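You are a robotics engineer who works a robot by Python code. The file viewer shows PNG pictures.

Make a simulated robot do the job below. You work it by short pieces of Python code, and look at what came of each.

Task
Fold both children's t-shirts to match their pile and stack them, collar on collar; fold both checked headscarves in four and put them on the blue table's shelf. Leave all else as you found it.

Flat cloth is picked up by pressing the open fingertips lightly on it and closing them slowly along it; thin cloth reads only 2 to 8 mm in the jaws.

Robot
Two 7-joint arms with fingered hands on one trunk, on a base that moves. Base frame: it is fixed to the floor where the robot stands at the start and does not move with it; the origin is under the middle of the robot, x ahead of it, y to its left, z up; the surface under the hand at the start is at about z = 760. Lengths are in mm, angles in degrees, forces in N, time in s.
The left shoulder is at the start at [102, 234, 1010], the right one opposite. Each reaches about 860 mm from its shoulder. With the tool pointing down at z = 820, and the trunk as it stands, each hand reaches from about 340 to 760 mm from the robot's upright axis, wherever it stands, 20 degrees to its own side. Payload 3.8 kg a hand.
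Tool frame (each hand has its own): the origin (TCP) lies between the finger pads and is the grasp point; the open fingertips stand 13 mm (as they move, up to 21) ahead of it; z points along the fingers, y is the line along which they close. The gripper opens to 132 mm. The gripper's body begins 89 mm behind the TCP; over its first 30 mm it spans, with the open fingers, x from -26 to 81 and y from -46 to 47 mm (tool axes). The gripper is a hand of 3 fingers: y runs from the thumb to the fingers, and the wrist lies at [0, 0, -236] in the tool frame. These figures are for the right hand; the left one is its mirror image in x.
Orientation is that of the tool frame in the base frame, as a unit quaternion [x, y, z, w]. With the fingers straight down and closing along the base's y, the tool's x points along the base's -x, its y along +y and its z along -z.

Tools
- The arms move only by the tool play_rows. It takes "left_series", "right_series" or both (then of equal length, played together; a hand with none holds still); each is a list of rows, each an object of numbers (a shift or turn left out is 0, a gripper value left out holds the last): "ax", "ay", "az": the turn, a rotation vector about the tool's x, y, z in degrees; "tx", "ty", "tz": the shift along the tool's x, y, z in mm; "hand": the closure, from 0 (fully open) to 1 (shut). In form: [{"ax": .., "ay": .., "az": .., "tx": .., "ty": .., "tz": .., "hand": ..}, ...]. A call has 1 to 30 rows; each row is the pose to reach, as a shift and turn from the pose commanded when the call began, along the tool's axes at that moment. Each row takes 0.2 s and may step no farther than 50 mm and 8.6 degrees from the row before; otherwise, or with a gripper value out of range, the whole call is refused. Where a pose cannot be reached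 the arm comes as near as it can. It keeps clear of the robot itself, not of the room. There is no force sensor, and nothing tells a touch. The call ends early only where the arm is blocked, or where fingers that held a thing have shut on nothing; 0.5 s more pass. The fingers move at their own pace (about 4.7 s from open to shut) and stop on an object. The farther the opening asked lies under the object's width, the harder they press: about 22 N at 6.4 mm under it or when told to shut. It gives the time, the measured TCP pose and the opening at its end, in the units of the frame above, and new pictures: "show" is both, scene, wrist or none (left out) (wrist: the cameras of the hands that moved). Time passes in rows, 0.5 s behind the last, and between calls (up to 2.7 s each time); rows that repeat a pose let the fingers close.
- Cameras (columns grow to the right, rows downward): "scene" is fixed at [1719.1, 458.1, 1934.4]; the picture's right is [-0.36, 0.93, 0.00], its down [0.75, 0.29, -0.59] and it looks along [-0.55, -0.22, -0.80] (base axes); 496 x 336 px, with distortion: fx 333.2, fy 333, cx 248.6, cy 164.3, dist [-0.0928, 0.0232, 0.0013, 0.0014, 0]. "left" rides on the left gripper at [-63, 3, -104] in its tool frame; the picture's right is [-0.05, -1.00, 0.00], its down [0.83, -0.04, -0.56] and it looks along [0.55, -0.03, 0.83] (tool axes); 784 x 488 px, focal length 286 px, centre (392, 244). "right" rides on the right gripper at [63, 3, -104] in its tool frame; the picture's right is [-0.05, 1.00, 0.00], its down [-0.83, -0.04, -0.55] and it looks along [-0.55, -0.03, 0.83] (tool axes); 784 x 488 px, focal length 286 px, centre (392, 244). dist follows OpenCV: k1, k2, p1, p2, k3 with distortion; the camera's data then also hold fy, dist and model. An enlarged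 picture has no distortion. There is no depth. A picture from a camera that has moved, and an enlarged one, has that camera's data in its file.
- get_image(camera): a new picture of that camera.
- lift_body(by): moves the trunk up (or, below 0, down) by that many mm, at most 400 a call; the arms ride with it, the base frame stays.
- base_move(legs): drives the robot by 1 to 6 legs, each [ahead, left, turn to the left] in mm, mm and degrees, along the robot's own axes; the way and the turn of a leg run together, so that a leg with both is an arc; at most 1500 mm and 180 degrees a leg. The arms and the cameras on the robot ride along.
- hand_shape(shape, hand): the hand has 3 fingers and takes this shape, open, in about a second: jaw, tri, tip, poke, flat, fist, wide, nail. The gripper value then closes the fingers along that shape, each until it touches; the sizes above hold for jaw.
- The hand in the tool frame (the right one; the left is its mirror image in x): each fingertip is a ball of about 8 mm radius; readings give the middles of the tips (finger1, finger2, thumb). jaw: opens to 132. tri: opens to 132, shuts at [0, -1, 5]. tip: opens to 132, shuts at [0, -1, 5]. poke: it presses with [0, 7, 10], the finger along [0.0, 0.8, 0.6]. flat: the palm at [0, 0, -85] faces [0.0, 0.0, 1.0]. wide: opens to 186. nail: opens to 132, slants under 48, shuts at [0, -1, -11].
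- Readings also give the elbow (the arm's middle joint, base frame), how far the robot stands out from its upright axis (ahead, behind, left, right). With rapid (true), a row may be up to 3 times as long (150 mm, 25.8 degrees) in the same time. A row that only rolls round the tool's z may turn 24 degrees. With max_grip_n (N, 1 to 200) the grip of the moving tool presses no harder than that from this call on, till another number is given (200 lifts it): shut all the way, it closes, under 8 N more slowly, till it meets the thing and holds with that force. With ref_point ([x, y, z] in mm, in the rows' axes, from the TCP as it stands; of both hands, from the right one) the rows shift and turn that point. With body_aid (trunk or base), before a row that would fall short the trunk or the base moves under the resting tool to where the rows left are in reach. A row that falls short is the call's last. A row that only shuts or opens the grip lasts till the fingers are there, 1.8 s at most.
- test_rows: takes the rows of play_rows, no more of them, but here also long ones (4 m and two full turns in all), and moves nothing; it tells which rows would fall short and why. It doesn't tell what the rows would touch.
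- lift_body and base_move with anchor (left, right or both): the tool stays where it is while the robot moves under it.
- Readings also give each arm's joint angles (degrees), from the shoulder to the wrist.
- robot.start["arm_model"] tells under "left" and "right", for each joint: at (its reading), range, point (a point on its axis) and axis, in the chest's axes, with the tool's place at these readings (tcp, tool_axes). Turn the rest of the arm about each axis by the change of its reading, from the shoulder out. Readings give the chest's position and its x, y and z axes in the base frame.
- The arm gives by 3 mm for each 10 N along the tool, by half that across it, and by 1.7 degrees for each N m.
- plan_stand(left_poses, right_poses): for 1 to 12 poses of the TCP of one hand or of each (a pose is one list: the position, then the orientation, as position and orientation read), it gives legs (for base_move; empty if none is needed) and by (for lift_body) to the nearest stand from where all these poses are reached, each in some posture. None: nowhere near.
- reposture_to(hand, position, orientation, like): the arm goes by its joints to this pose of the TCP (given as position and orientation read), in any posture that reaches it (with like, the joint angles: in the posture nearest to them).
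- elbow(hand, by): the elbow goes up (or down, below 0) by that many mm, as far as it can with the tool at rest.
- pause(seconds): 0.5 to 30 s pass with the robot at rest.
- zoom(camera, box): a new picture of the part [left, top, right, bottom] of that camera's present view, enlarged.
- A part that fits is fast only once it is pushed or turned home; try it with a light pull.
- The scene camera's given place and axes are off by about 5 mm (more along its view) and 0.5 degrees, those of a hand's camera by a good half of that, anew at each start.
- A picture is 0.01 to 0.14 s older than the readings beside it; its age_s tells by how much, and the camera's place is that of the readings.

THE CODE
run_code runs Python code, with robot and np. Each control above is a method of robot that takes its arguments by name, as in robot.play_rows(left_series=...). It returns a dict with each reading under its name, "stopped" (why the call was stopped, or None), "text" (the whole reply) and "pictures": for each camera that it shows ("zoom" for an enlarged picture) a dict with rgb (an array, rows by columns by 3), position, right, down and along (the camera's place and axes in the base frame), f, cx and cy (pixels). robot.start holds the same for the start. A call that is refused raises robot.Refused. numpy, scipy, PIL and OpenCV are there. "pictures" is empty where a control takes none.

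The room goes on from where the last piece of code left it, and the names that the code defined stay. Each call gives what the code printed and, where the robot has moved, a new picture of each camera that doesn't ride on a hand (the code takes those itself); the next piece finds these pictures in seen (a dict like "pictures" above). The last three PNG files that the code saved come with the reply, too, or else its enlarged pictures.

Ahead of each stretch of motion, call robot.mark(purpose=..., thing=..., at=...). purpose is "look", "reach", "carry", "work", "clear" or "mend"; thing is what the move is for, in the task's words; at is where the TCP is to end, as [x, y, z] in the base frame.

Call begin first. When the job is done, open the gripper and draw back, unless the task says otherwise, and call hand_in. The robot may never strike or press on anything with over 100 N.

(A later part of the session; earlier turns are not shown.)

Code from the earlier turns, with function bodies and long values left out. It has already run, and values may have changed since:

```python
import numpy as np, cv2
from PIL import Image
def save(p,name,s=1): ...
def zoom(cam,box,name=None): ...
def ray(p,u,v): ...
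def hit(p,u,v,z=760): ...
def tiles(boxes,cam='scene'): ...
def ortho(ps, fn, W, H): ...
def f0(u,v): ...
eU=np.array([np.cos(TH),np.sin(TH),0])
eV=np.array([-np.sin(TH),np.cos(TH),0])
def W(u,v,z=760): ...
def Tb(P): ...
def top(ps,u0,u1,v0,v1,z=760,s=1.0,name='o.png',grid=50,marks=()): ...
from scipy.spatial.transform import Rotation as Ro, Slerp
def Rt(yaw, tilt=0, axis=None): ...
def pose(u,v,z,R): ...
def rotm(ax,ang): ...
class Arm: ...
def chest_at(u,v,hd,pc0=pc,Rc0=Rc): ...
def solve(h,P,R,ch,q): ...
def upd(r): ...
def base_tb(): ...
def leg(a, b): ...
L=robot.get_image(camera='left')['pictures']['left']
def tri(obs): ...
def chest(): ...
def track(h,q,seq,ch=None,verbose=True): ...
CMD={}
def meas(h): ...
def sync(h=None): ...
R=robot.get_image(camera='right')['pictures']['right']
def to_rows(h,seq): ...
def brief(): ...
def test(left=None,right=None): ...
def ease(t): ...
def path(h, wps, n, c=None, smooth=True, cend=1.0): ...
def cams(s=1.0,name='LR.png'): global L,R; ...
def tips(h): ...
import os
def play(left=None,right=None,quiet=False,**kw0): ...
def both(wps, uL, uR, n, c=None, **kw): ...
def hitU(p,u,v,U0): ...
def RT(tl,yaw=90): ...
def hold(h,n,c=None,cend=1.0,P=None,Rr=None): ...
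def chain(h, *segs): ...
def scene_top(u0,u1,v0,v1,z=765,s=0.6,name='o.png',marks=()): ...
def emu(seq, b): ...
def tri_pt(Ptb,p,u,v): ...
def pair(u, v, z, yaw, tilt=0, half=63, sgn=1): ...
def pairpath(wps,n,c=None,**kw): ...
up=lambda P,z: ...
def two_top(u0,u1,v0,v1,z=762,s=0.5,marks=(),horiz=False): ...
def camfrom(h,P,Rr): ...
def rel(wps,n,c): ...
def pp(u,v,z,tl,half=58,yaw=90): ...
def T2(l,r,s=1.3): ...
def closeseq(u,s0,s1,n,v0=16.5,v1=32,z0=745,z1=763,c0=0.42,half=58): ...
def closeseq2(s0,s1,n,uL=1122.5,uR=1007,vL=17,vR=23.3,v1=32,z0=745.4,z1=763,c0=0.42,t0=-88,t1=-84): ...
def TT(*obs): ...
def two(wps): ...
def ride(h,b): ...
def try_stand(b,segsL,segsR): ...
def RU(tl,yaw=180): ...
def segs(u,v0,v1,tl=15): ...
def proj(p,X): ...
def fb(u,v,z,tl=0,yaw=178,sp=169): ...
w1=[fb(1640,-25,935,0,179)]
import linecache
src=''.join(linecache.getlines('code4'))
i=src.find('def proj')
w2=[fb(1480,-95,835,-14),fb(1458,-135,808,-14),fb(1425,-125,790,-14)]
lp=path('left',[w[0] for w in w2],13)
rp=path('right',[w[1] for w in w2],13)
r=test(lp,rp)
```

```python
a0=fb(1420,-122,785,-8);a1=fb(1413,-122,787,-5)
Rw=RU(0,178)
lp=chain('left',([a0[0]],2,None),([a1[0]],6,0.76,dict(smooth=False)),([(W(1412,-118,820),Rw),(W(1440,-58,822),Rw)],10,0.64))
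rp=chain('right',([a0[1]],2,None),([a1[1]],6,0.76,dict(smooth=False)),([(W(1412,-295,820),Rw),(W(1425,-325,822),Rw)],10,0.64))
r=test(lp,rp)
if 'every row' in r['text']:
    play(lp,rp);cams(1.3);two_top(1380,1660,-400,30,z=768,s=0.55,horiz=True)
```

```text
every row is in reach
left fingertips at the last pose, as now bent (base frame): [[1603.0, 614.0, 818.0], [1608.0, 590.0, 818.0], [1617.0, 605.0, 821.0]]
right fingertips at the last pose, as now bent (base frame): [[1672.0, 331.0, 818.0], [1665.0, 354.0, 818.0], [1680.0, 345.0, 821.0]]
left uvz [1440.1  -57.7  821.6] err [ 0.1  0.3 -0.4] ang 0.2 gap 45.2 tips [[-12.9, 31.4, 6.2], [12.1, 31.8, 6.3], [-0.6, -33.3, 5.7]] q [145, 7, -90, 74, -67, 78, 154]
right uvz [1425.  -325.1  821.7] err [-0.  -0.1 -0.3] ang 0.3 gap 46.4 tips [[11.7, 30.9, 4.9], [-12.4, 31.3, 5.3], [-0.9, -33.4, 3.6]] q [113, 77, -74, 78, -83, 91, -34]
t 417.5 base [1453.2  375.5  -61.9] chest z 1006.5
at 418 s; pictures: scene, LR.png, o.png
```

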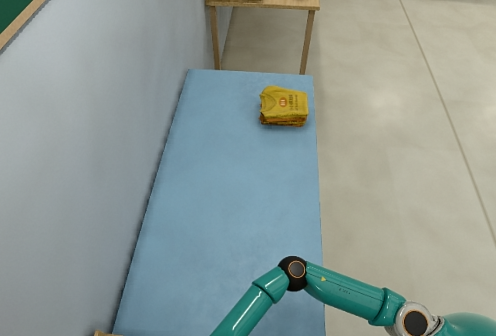

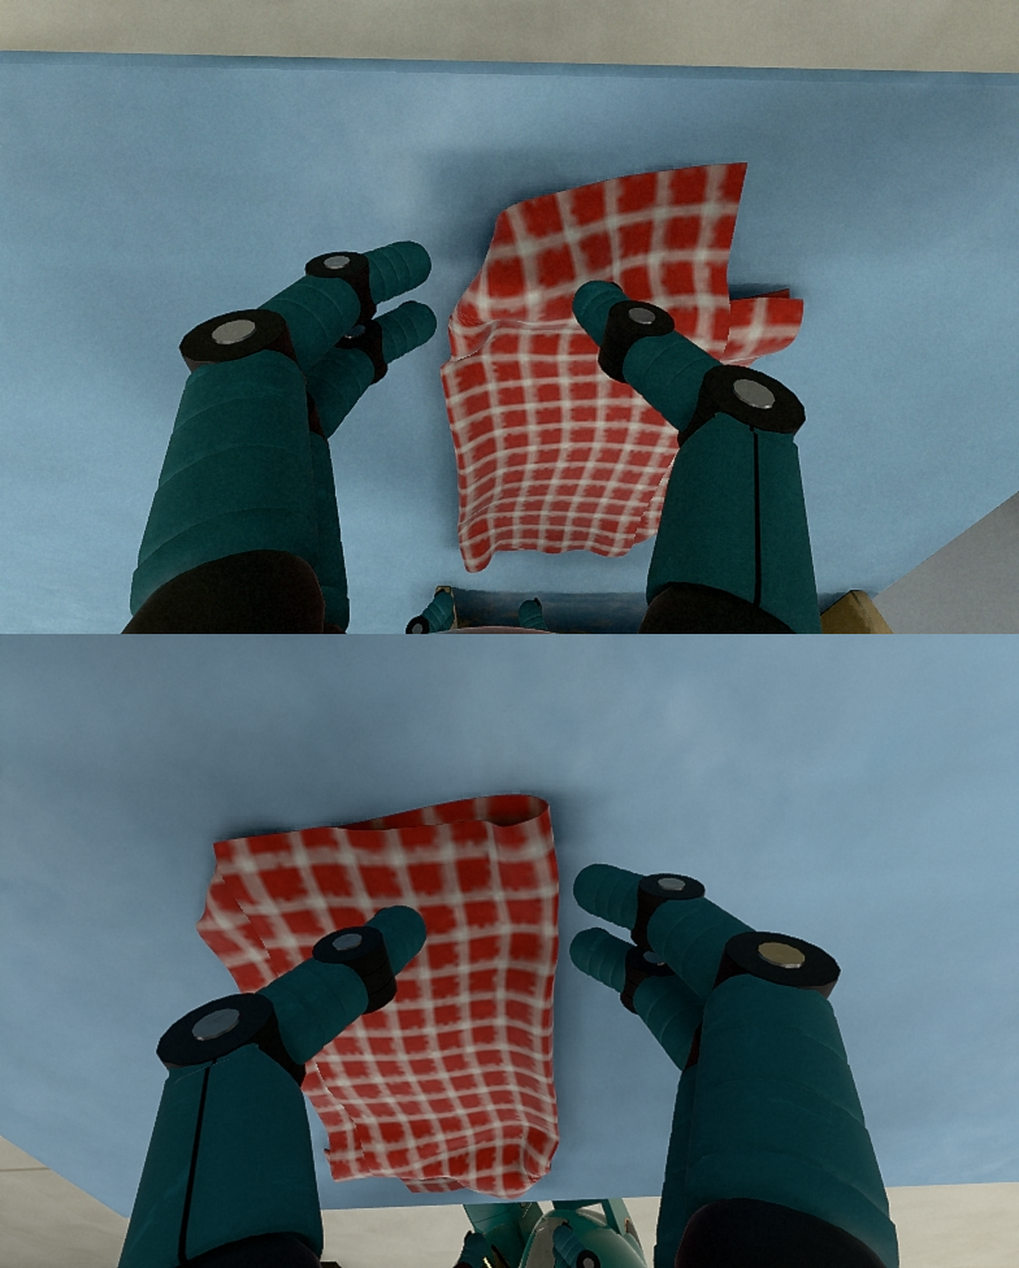

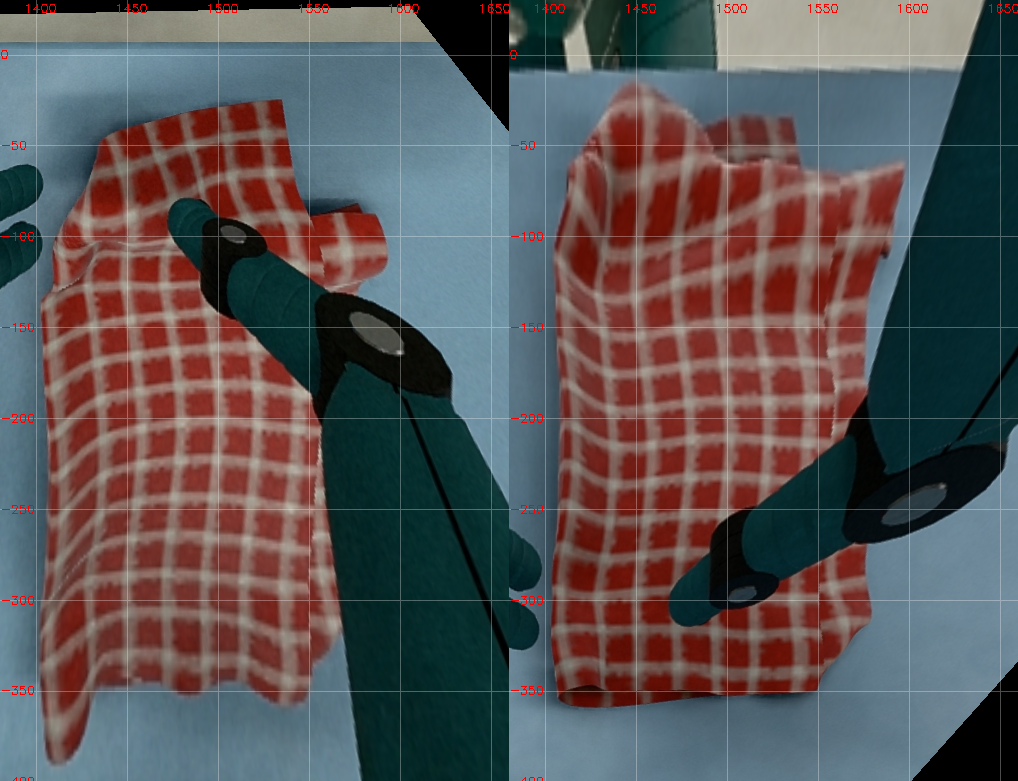

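```python
robot.mark(purpose='mend',thing='red checked headscarf (take its two free corners to hang out the tucks)',at=W(1519,-59,775).tolist())
RL=Rt(92);RR=Rt(90)
lp=path('left',[(W(1480,-58,835),Rt(135)),(W(1519,-59,812),RL)],14,c=0.72)
rp=path('right',[(W(1476,-320,835),Rt(135)),(W(1527,-317,812),RR)],14,c=0.72)
# the later lay, tested only
def vv(u,z,tl=0,vl=10,vr=-240): return (W(u,vl,z),RT(tl)),(W(u,vr,z),RT(tl))
for tl in (0,-20):
    w=[vv(1530,776,0,-74,-302),vv(1600,950,tl/2,-30,-270),vv(1680,1118,tl),vv(1560,1040,tl),vv(1450,935,tl/2),vv(1500,880),vv(1603,780)]
    sv=dict(CMD);CMD['left']=lp[-1][:2];CMD['right']=rp[-1][:2]
    l2=chain('left',*[([x[0]],2,None) for x in w]);r2=chain('right',*[([x[1]],2,None) for x in w]);CMD.update(sv)
    r=robot.test_rows(left_series=to_rows('left',lp+l2),right_series=to_rows('right',rp+r2));print(tl,r['text'].split('left fingertips')[0])
```

```text
0 right hand would fall short: row 20, 21 (row 20: joint 6 at its end (1 is at the shoulder); short by 62.0 mm and 0.0 degrees; another posture of the arm reaches the last pose; with body_aid the robot looks for a place from which the rows are in reach)

-20 every row is in reach
at 418 s; pictures: scene
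```

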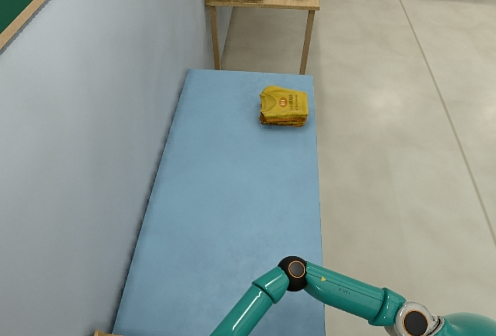

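```python
play(lp,rp);cams(1.3)
top([L],1450,1620,-150,10,z=764,s=0.32,name='a.png',grid=20,marks=[t[:2] for t in tips('left')]);top([R],1450,1620,-390,-230,z=765,s=0.32,name='b.png',grid=20,marks=[t[:2] for t in tips('right')])
save(np.hstack([np.array(Image.open('a.png')),np.array(Image.open('b.png'))]),'o.png');os.remove('a.png');os.remove('b.png')
```

```text
left uvz [1519.2  -58.6  811.3] err [ 0.2  0.4 -0.7] ang 0.3 gap 37.2 tips [[-11.8, 27.0, 5.9], [11.8, 26.0, 5.8], [0.3, -27.9, 3.9]] q [135, 19, -84, 86, -77, 82, 68]
right uvz [1527.3 -316.8  812.2] err [0.3 0.2 0.2] ang 0.3 gap 36.5 tips [[11.8, 25.4, 5.1], [-12.2, 26.8, 5.1], [0.6, -26.7, 3.7]] q [116, 62, -76, 68, -84, 91, 61]
t 420.8 base [1453.2  375.5  -61.9] chest z 1010.2
at 421 s; pictures: scene, LR.png, o.png
```

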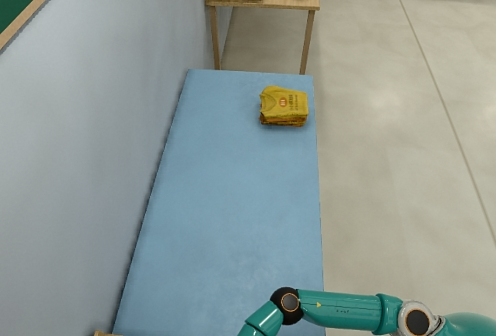

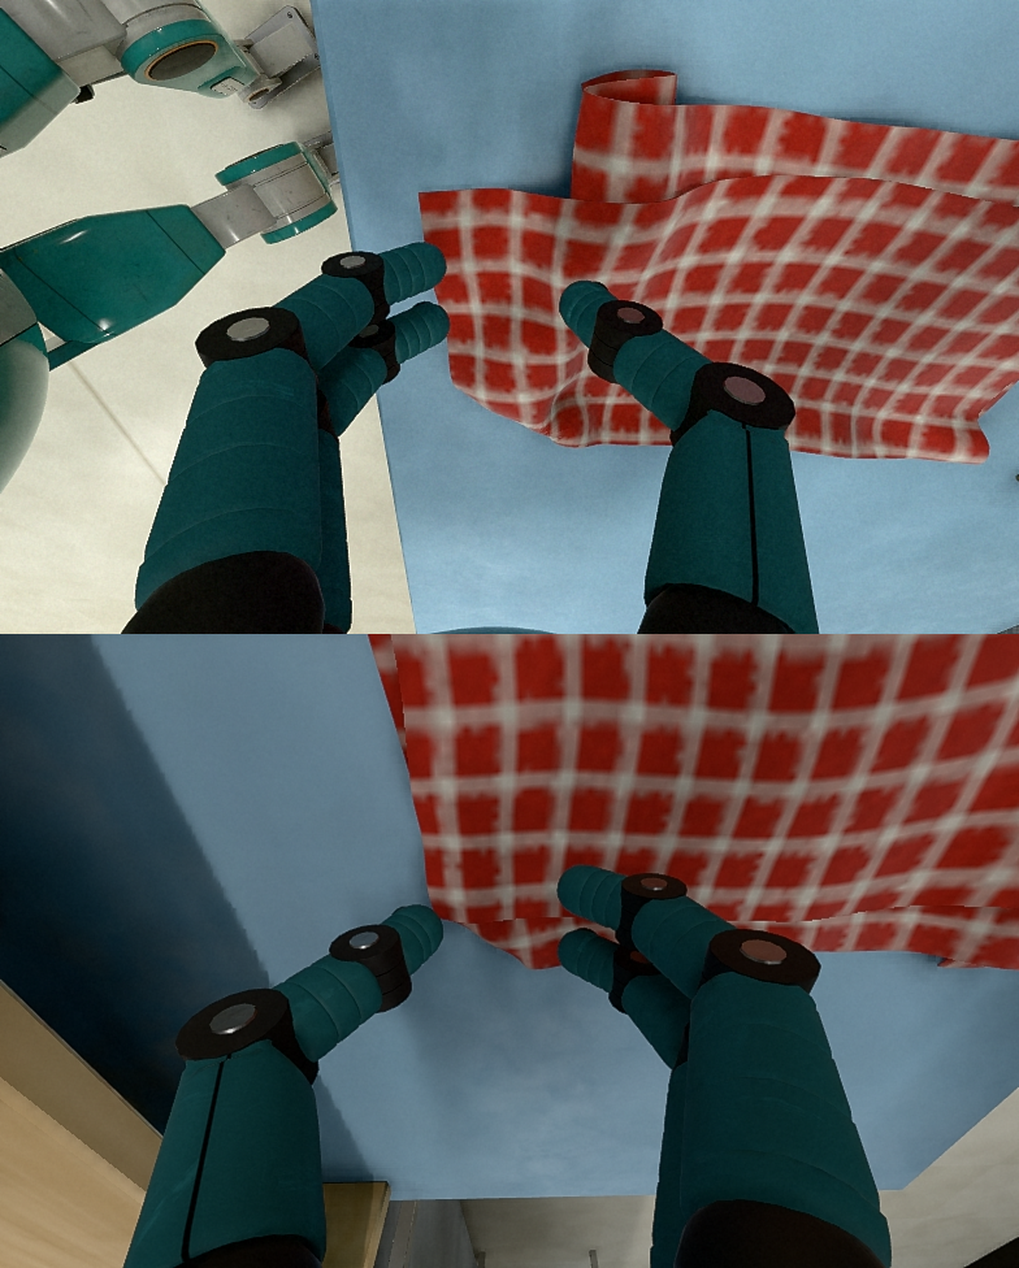

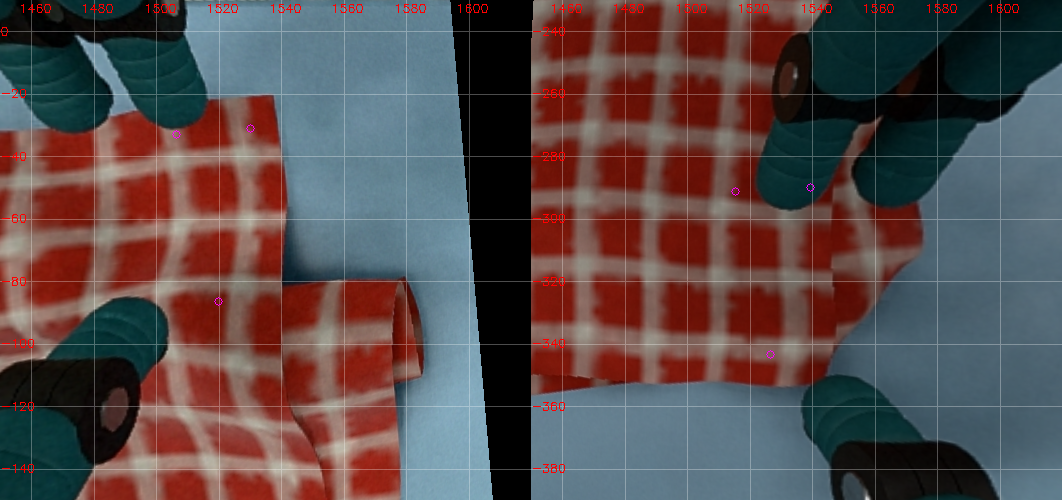

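```python
RL=Rt(145)
lp=chain('left',([(W(1508,-55,795),RL)],7,0.71),([(W(1508,-55,773.4),RL)],4,None),([(W(1508,-55,773.6),RL)],12,1.0,dict(cend=0.88)))
rp=chain('right',([(W(1526,-314,795),RR)],7,0.71),([(W(1526,-314,773.6),RR)],4,None),([(W(1526,-302,773.8),RR)],12,1.0,dict(cend=0.88,smooth=False)))
play(lp,rp);cams(1.3)
```

```text
Traceback (most recent call last):
  File "code152", line 4, in <module>
    play(lp,rp);cams(1.3)
    ~~~~^^^^^^^
  File "code17", line 12, in play
    r=upd(robot.play_rows(**kw))
          ~~~~~~~~~~~~~~~^^^^^^
Refused: row 3 steps farther than a row can; nothing moved
at 421 s; pictures: scene
```

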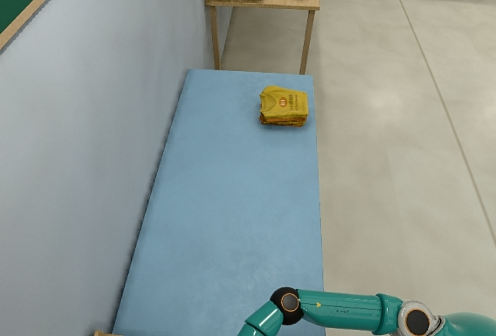

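```python
lp=chain('left',([(W(1508,-55,795),RL)],9,0.71),([(W(1508,-55,773.4),RL)],4,None),([(W(1508,-55,773.6),RL)],12,1.0,dict(cend=0.88)))
rp=chain('right',([(W(1526,-314,795),RR)],9,0.71),([(W(1526,-314,773.6),RR)],4,None),([(W(1526,-302,773.8),RR)],12,1.0,dict(cend=0.88,smooth=False)))
play(lp,rp);cams(1.3)
```

```text
left uvz [1507.1  -54.8  776. ] err [-0.9  0.2  2.4] ang 0.3 gap 0.0 tips [[-12.2, 2.2, 5.0], [12.2, 1.2, 5.2], [0.0, -4.3, 3.6]] q [135, 17, -90, 86, -77, 77, 122]
right uvz [1526.3 -302.2  773.6] err [ 0.3 -0.2 -0.2] ang 0.1 gap 5.3 tips [[11.9, 7.1, 4.0], [-12.4, 6.5, 2.0], [0.4, -3.3, 0.9]] q [114, 63, -80, 74, -84, 85, 64]
t 426.2 base [1453.2  375.5  -61.9] chest z 1006.7
at 426 s; pictures: scene, LR.png
```

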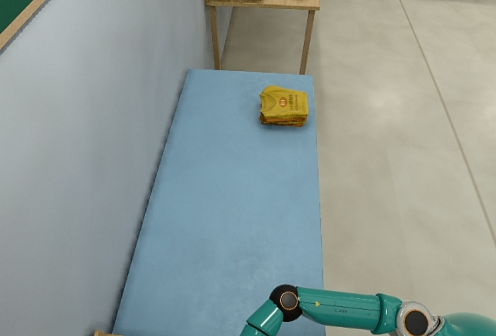

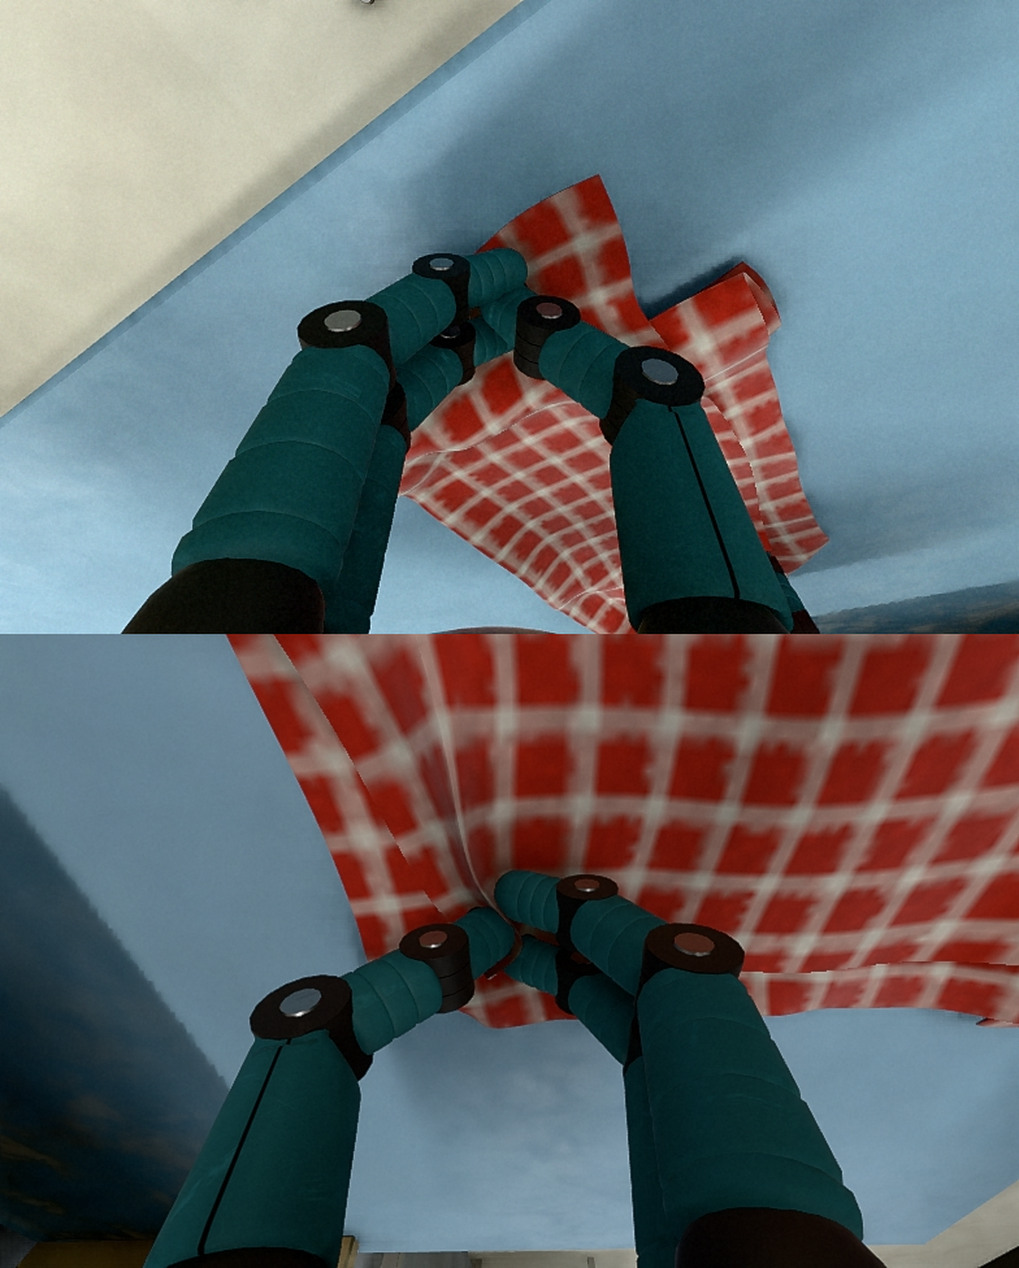

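```python
lp=chain('left',([(W(1508,-55,786),RL)],2,0.95),([(W(1510,-56,792),RL)],7,0.70,dict(cend=0.85)))
play(lp,None);cams(1.3)
top([L],1450,1620,-150,10,z=763,s=0.25,name='o.png',grid=20,marks=[t[:2] for t in tips('left')])
```

```text
left uvz [1509.5  -56.2  791.6] err [-0.5 -0.2 -0.4] ang 0.4 gap 38.4 tips [[-11.9, 27.2, 4.9], [11.6, 26.8, 5.0], [-0.2, -28.6, 4.9]] q [136, 18, -88, 85, -76, 78, 122]
right uvz [1526.5 -302.3  773.9] err [ 0.5 -0.3  0.1] ang 0.1 gap 3.8 tips [[11.9, 7.1, 4.0], [-11.8, 6.9, 4.6], [0.4, -3.3, 0.9]] q [115, 63, -80, 74, -84, 85, 64]
t 429.3 base [1453.2  375.5  -61.9] chest z 1006.6
at 429 s; pictures: scene, LR.png, o.png
```

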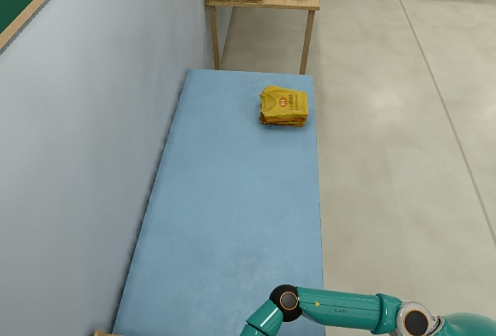

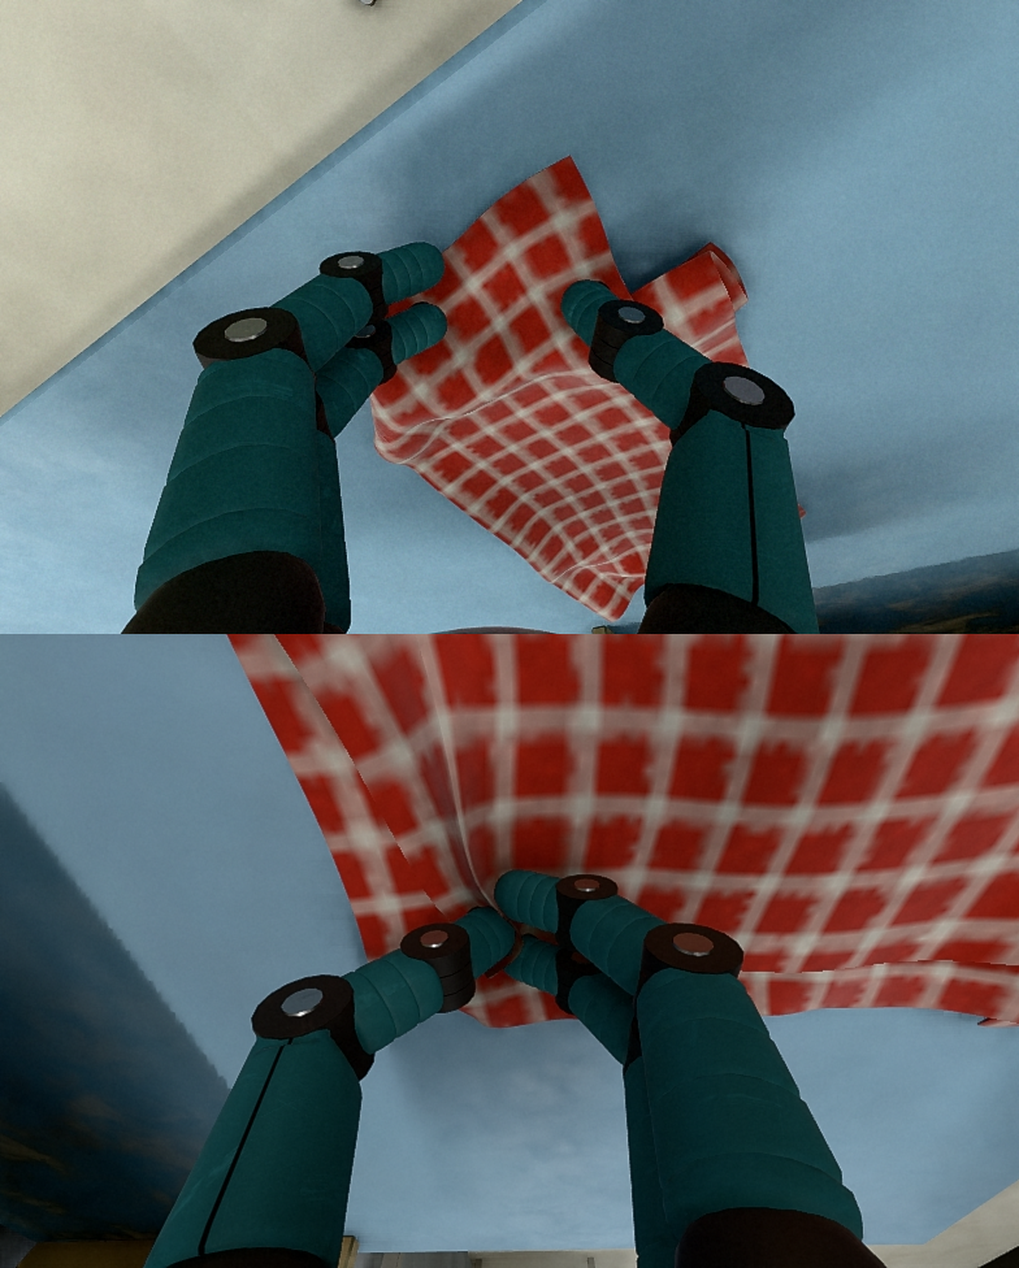

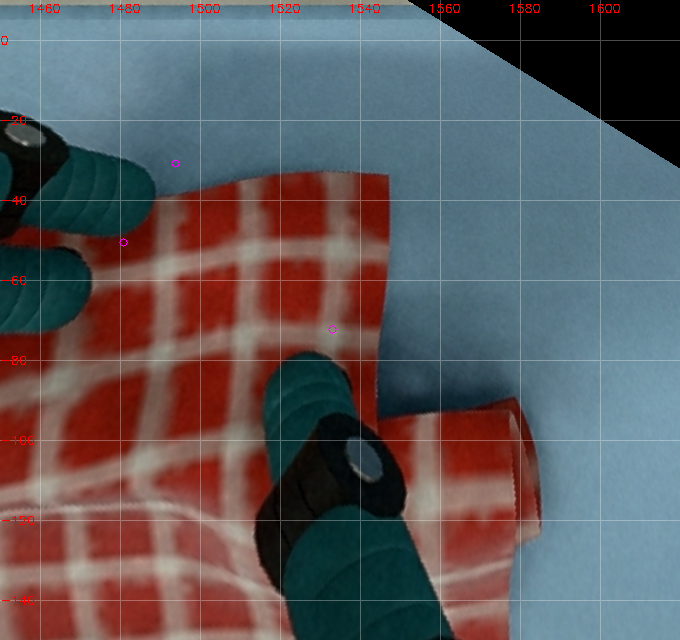

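```python
RL=Rt(148)
lp=chain('left',([(W(1513,-67,783),RL),(W(1513,-67,773.0),RL)],5,None),([(W(1513,-67,773.2),RL)],12,1.0,dict(cend=0.88)))
play(lp,None);cams(1.3)
```

```text
left uvz [1512.9  -66.8  773.2] err [-0.1  0.2  0. ] ang 0.2 gap 4.9 tips [[-13.0, 5.2, 3.2], [11.9, 5.5, 3.2], [0.6, -3.5, 1.5]] q [135, 17, -90, 83, -77, 77, 123]
right uvz [1526.4 -302.3  773.9] err [ 0.4 -0.3  0.1] ang 0.1 gap 3.8 tips [[11.9, 7.1, 4.0], [-11.8, 6.9, 4.6], [0.4, -3.3, 0.9]] q [115, 63, -80, 74, -84, 85, 64]
t 433.5 base [1453.2  375.5  -61.9] chest z 1006.7
at 434 s; pictures: scene, LR.png
```

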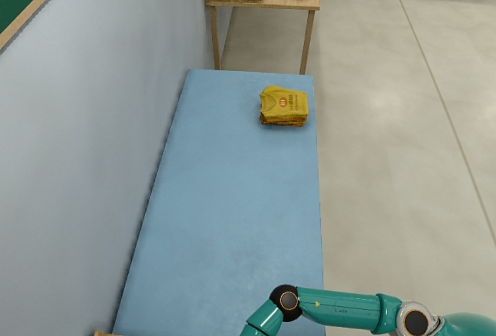

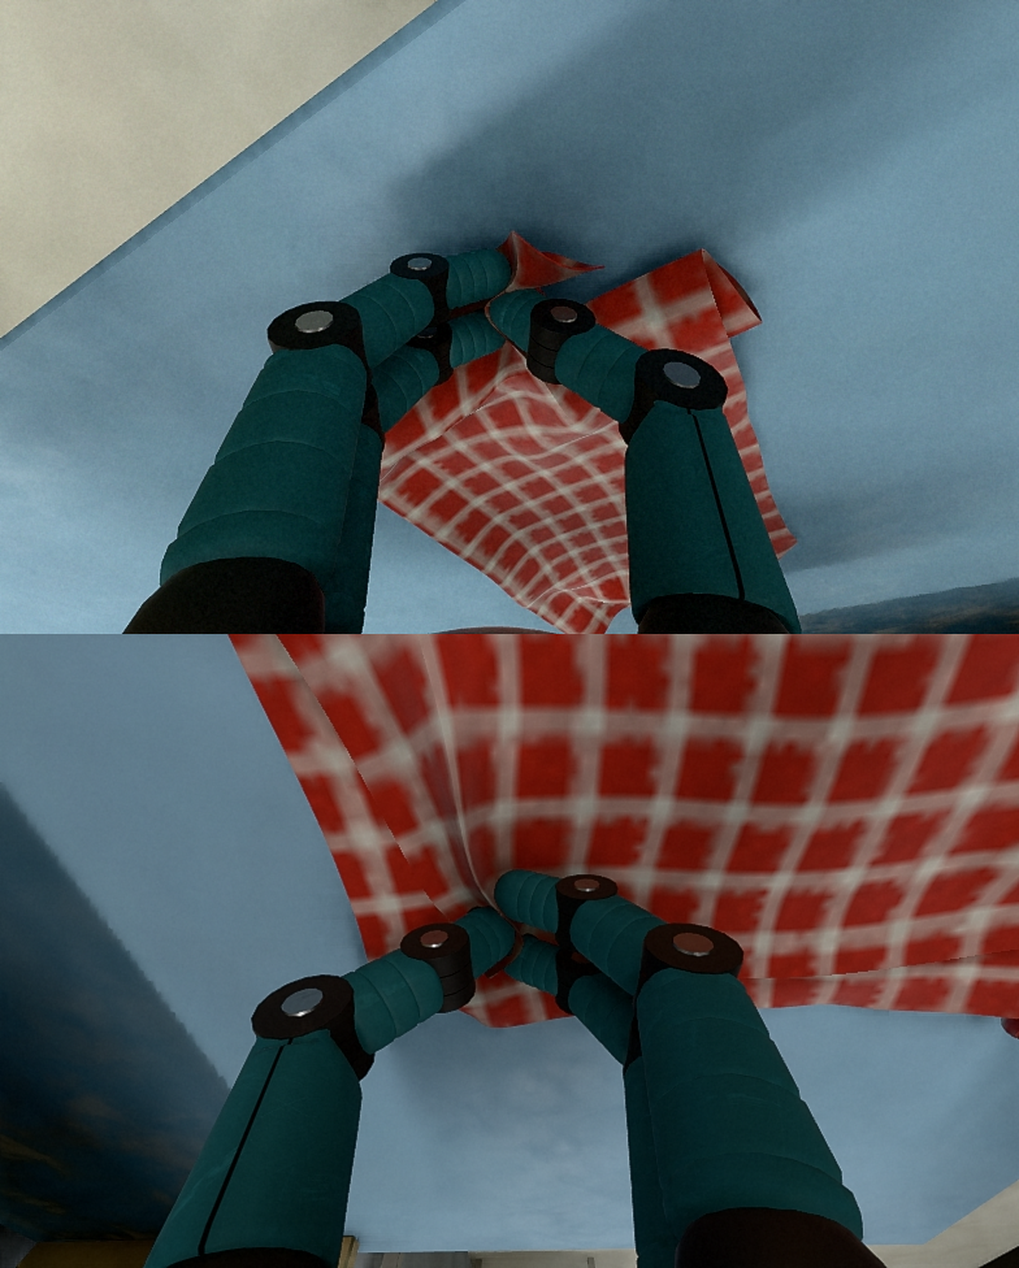

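```python
def RQ(yaw,aU=0,aV=0): return Ro.from_rotvec(np.radians(aV)*eV).as_matrix()@Ro.from_rotvec(np.radians(aU)*eU).as_matrix()@Rt(yaw)
print((RQ(90,-20,0)[:,2]@np.stack([eU,eV],1)),(RQ(90,0,-20)[:,2]@np.stack([eU,eV],1)))
robot.mark(purpose='mend',thing='red checked headscarf (hang out the tucks)',at=W(1640,15,1118).tolist())
lp=path('left',[(W(1500,-52,860),RQ(147,0,-6)),(W(1530,-15,1000),RQ(146,-3,-14)),(W(1640,15,1118),RQ(145,-6,-20))],20)
rp=path('right',[(W(1510,-295,860),RQ(90,-2,-6)),(W(1540,-263,1000),RQ(90,-6,-14)),(W(1650,-235,1118),RQ(90,-10,-20))],20)
r=test(lp,rp)
if 'every row' in r['text']:
    play(lp,rp);cams(1.3)
```

```text
[-0.  -0.3] [ 0.3 -0. ]
every row is in reach
left fingertips at the last pose, as now bent (base frame): [[1783.0, 744.0, 1114.0], [1775.0, 722.0, 1112.0], [1787.0, 730.0, 1118.0]]
right fingertips at the last pose, as now bent (base frame): [[1854.0, 499.0, 1109.0], [1876.0, 505.0, 1117.0], [1867.0, 491.0, 1118.0]]
left uvz [1639.8   14.9 1117.7] err [-0.2 -0.1 -0.3] ang 0.2 gap 3.8 tips [[-13.0, 5.2, 3.2], [11.9, 5.5, 3.2], [0.6, -3.5, 1.5]] q [167, 37, -79, 84, -61, 115, 109]
right uvz [1650.4 -234.5 1117.8] err [ 0.4  0.5 -0.2] ang 0.4 gap 3.4 tips [[11.9, 7.1, 4.0], [-11.8, 6.9, 4.6], [0.4, -3.3, 0.9]] q [146, 54, -68, 62, -79, 100, 75]
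t 438.0 base [1453.2  375.5  -61.9] chest z 1006.5
at 439 s; pictures: scene, LR.png
```

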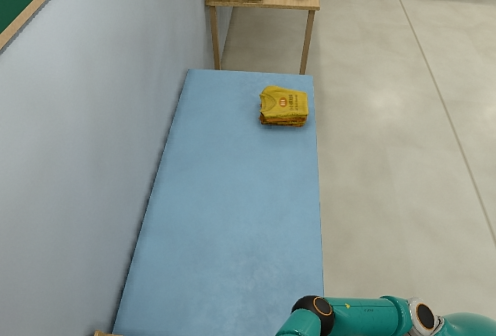

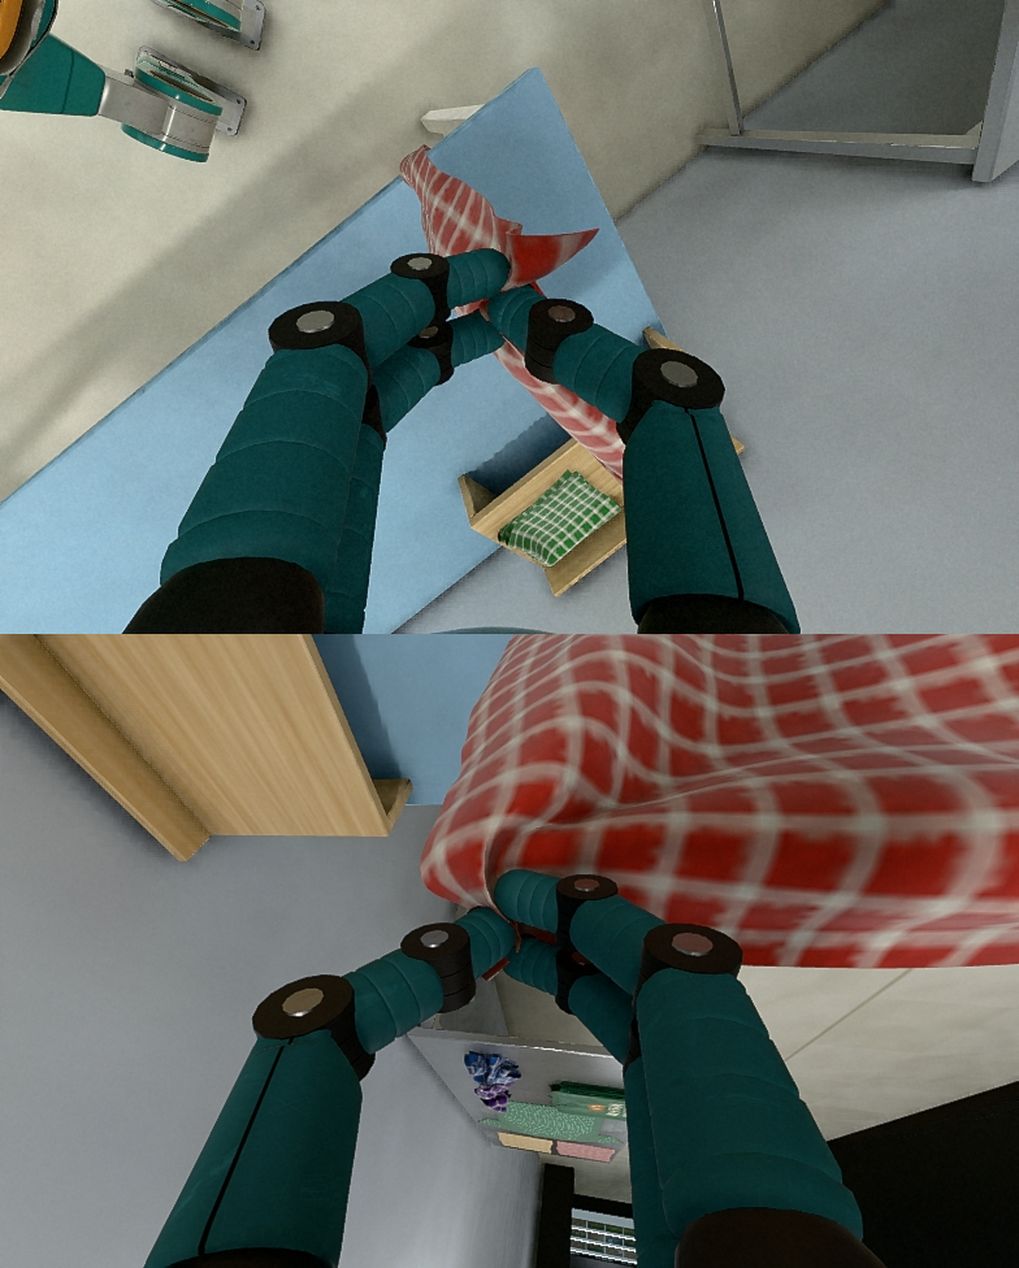

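```python
za=zoom('left',[280,95,470,230],'za.png')
print([Tb(hit(L,402/1.3,168/1.3,z)).round() for z in (790,820,900)],[Tb(hit(L,424/1.3,146/1.3,z)).round() for z in (790,820,900)],Tb(L['position']),Tb(R['position']))
```

```text
[array([1643.,   23.,  790.]), array([1643.,   27.,  820.]), array([1642.,   37.,  900.])] [array([1675.,   26.,  790.]), array([1673.,   29.,  820.]), array([1666.,   39.,  900.])] [1637.1   78.4 1222. ] [1555.6 -213.7 1191.3]
at 440 s; pictures: za.png
```

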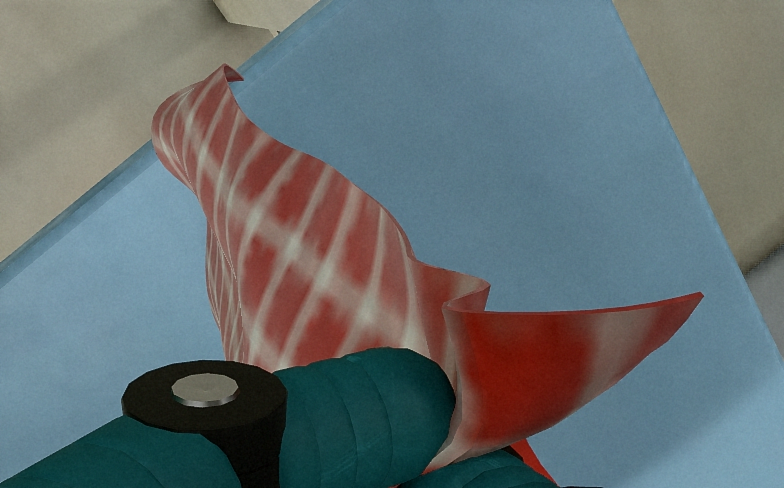

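```python
robot.mark(purpose='work',thing='red checked headscarf (first fold, laid afresh)',at=W(1500,15,1006).tolist())
lp=chain('left',([(W(1650,15,1082),RQ(178,-4,-18))],6,None),([(W(1575,15,1038),RQ(180,0,-12)),(W(1500,15,1006),RQ(180,0,-6))],11,None))
rp=chain('right',([(W(1655,-235,1096),RQ(90,-8,-20))],6,None),([(W(1578,-235,1052),RQ(90,-5,-20)),(W(1503,-235,1020),RQ(90,-2,-18))],11,None))
r=test(lp,rp)
if 'every row' in r['text']:
    play(lp,rp);cams(1.3);two_top(1420,1700,-320,90,z=762,s=0.55,horiz=True)
```

```text
every row is in reach
left fingertips at the last pose, as now bent (base frame): [[1640.0, 701.0, 1002.0], [1647.0, 678.0, 1002.0], [1653.0, 692.0, 1005.0]]
right fingertips at the last pose, as now bent (base frame): [[1713.0, 457.0, 1012.0], [1735.0, 463.0, 1020.0], [1726.0, 449.0, 1019.0]]
left uvz [1499.2   14.8 1005.9] err [-0.8 -0.2 -0.1] ang 0.2 gap 1.1 tips [[-11.9, 6.1, 4.4], [11.8, 5.2, 2.8], [0.0, -3.3, 1.3]] q [163, 23, -82, 84, -52, 95, 157]
right uvz [1502.8 -234.3 1019.9] err [-0.2  0.7 -0.1] ang 0.2 gap 3.4 tips [[11.9, 7.1, 4.0], [-11.8, 6.9, 4.6], [0.4, -3.3, 0.9]] q [130, 82, -65, 89, -69, 96, 72]
t 444.2 base [1453.2  375.5  -61.9] chest z 1006.4
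at 445 s; pictures: scene, LR.png, o.png
```

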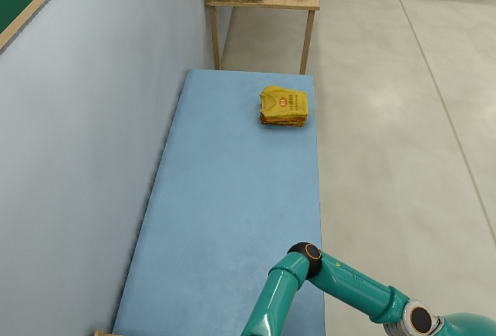

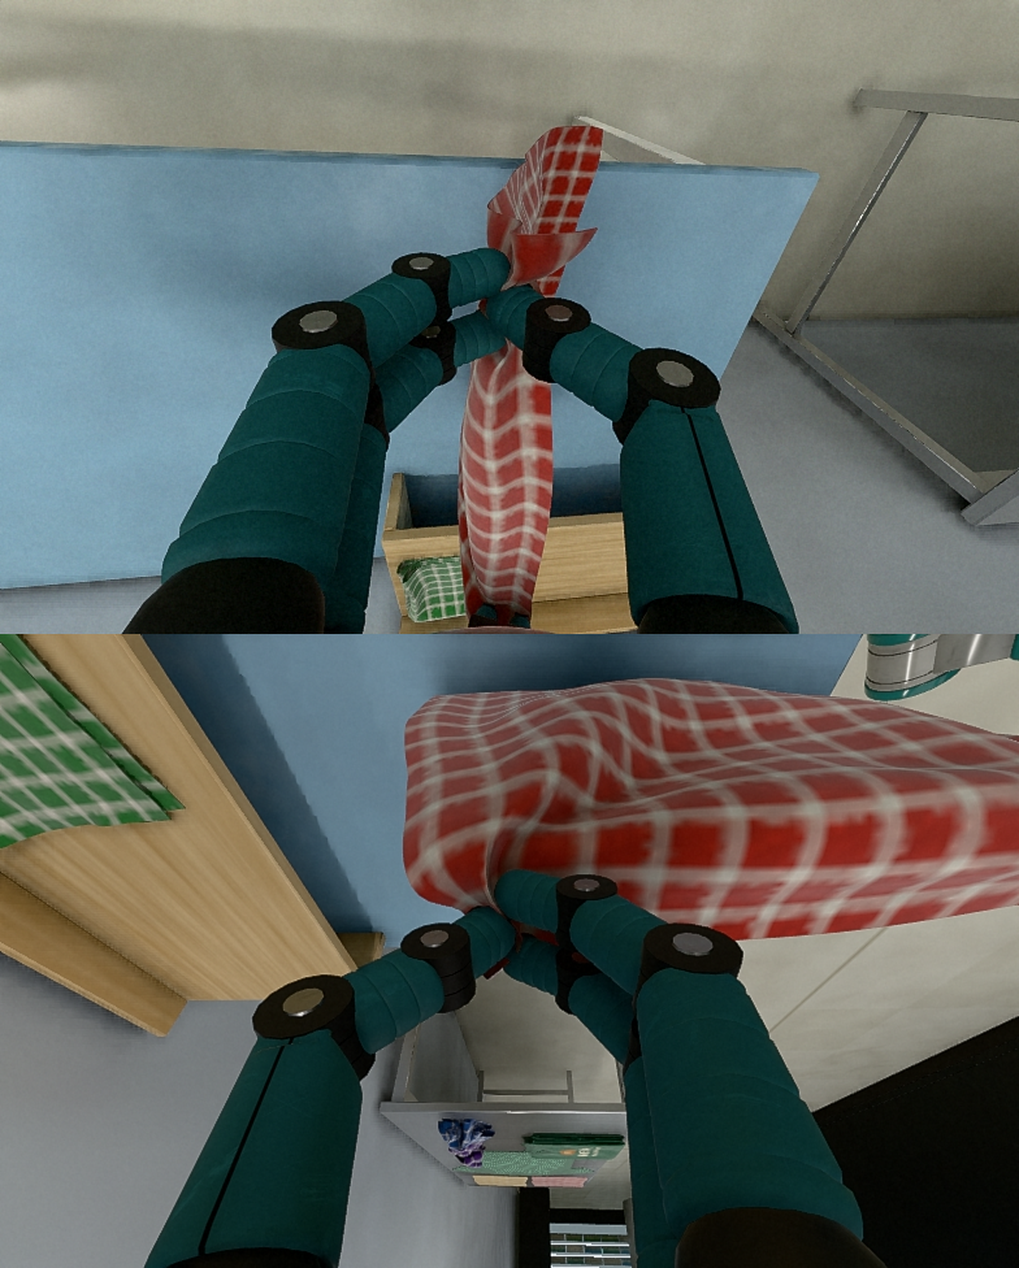

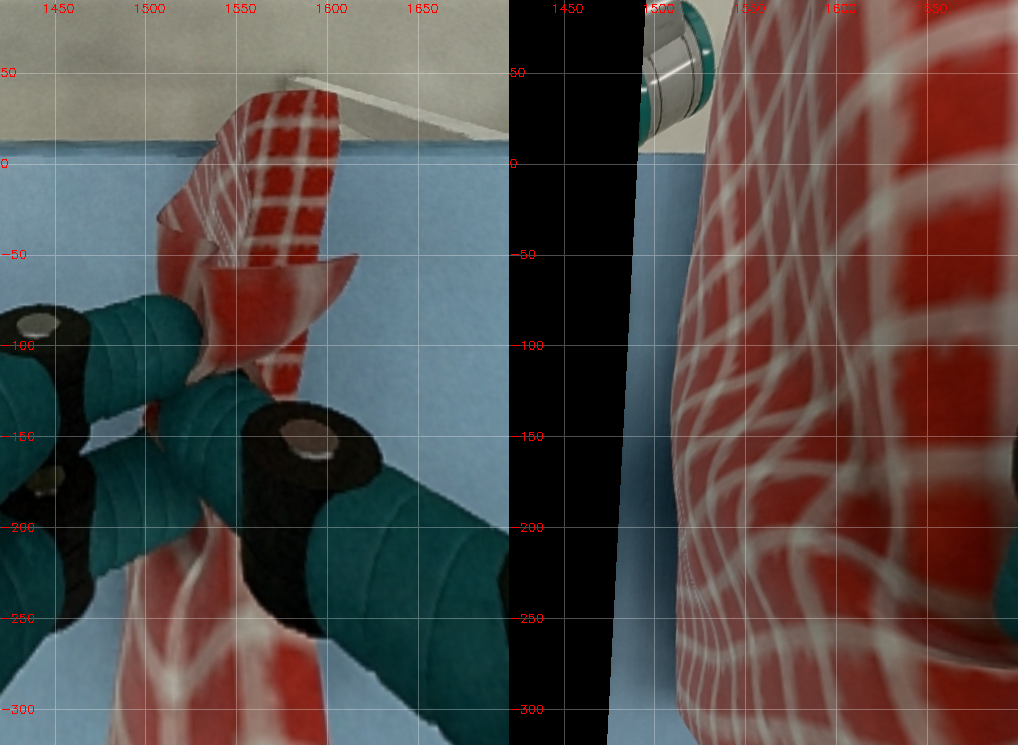

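```python
lp=path('left',[(W(1468,17,998),RQ(176,0,-5)),(W(1432,19,950),RQ(170,0,-3)),(W(1412,20,908),RQ(165,0,0))],10)
rp=path('right',[(W(1478,-233,998),RQ(90,-1,-15)),(W(1434,-231,955),RQ(90,0,-9)),(W(1408,-229,920),RQ(90,0,-4))],10)
r=test(lp,rp)
if 'every row' in r['text']:
    play(lp,rp);cams(1.3);two_top(1360,1640,-320,90,z=762,s=0.55,horiz=True)
```

```text
every row is in reach
left fingertips at the last pose, as now bent (base frame): [[1557.0, 682.0, 903.0], [1559.0, 658.0, 904.0], [1566.0, 671.0, 906.0]]
right fingertips at the last pose, as now bent (base frame): [[1618.0, 435.0, 915.0], [1641.0, 442.0, 917.0], [1633.0, 427.0, 919.0]]
left uvz [1411.1   20.   907.4] err [-0.9 -0.  -0.6] ang 0.2 gap 0.8 tips [[-11.9, 4.8, 3.3], [11.8, 5.2, 2.8], [0.0, -3.3, 1.3]] q [156, 11, -83, 86, -59, 81, 152]
right uvz [1408.  -228.8  920. ] err [0.  0.2 0. ] ang 0.4 gap 3.0 tips [[11.9, 7.1, 4.0], [-11.8, 6.9, 4.6], [0.4, -3.3, 0.9]] q [120, 91, -69, 100, -73, 98, 67]
t 447.1 base [1453.2  375.5  -61.9] chest z 1006.4
at 447 s; pictures: scene, LR.png, o.png
```

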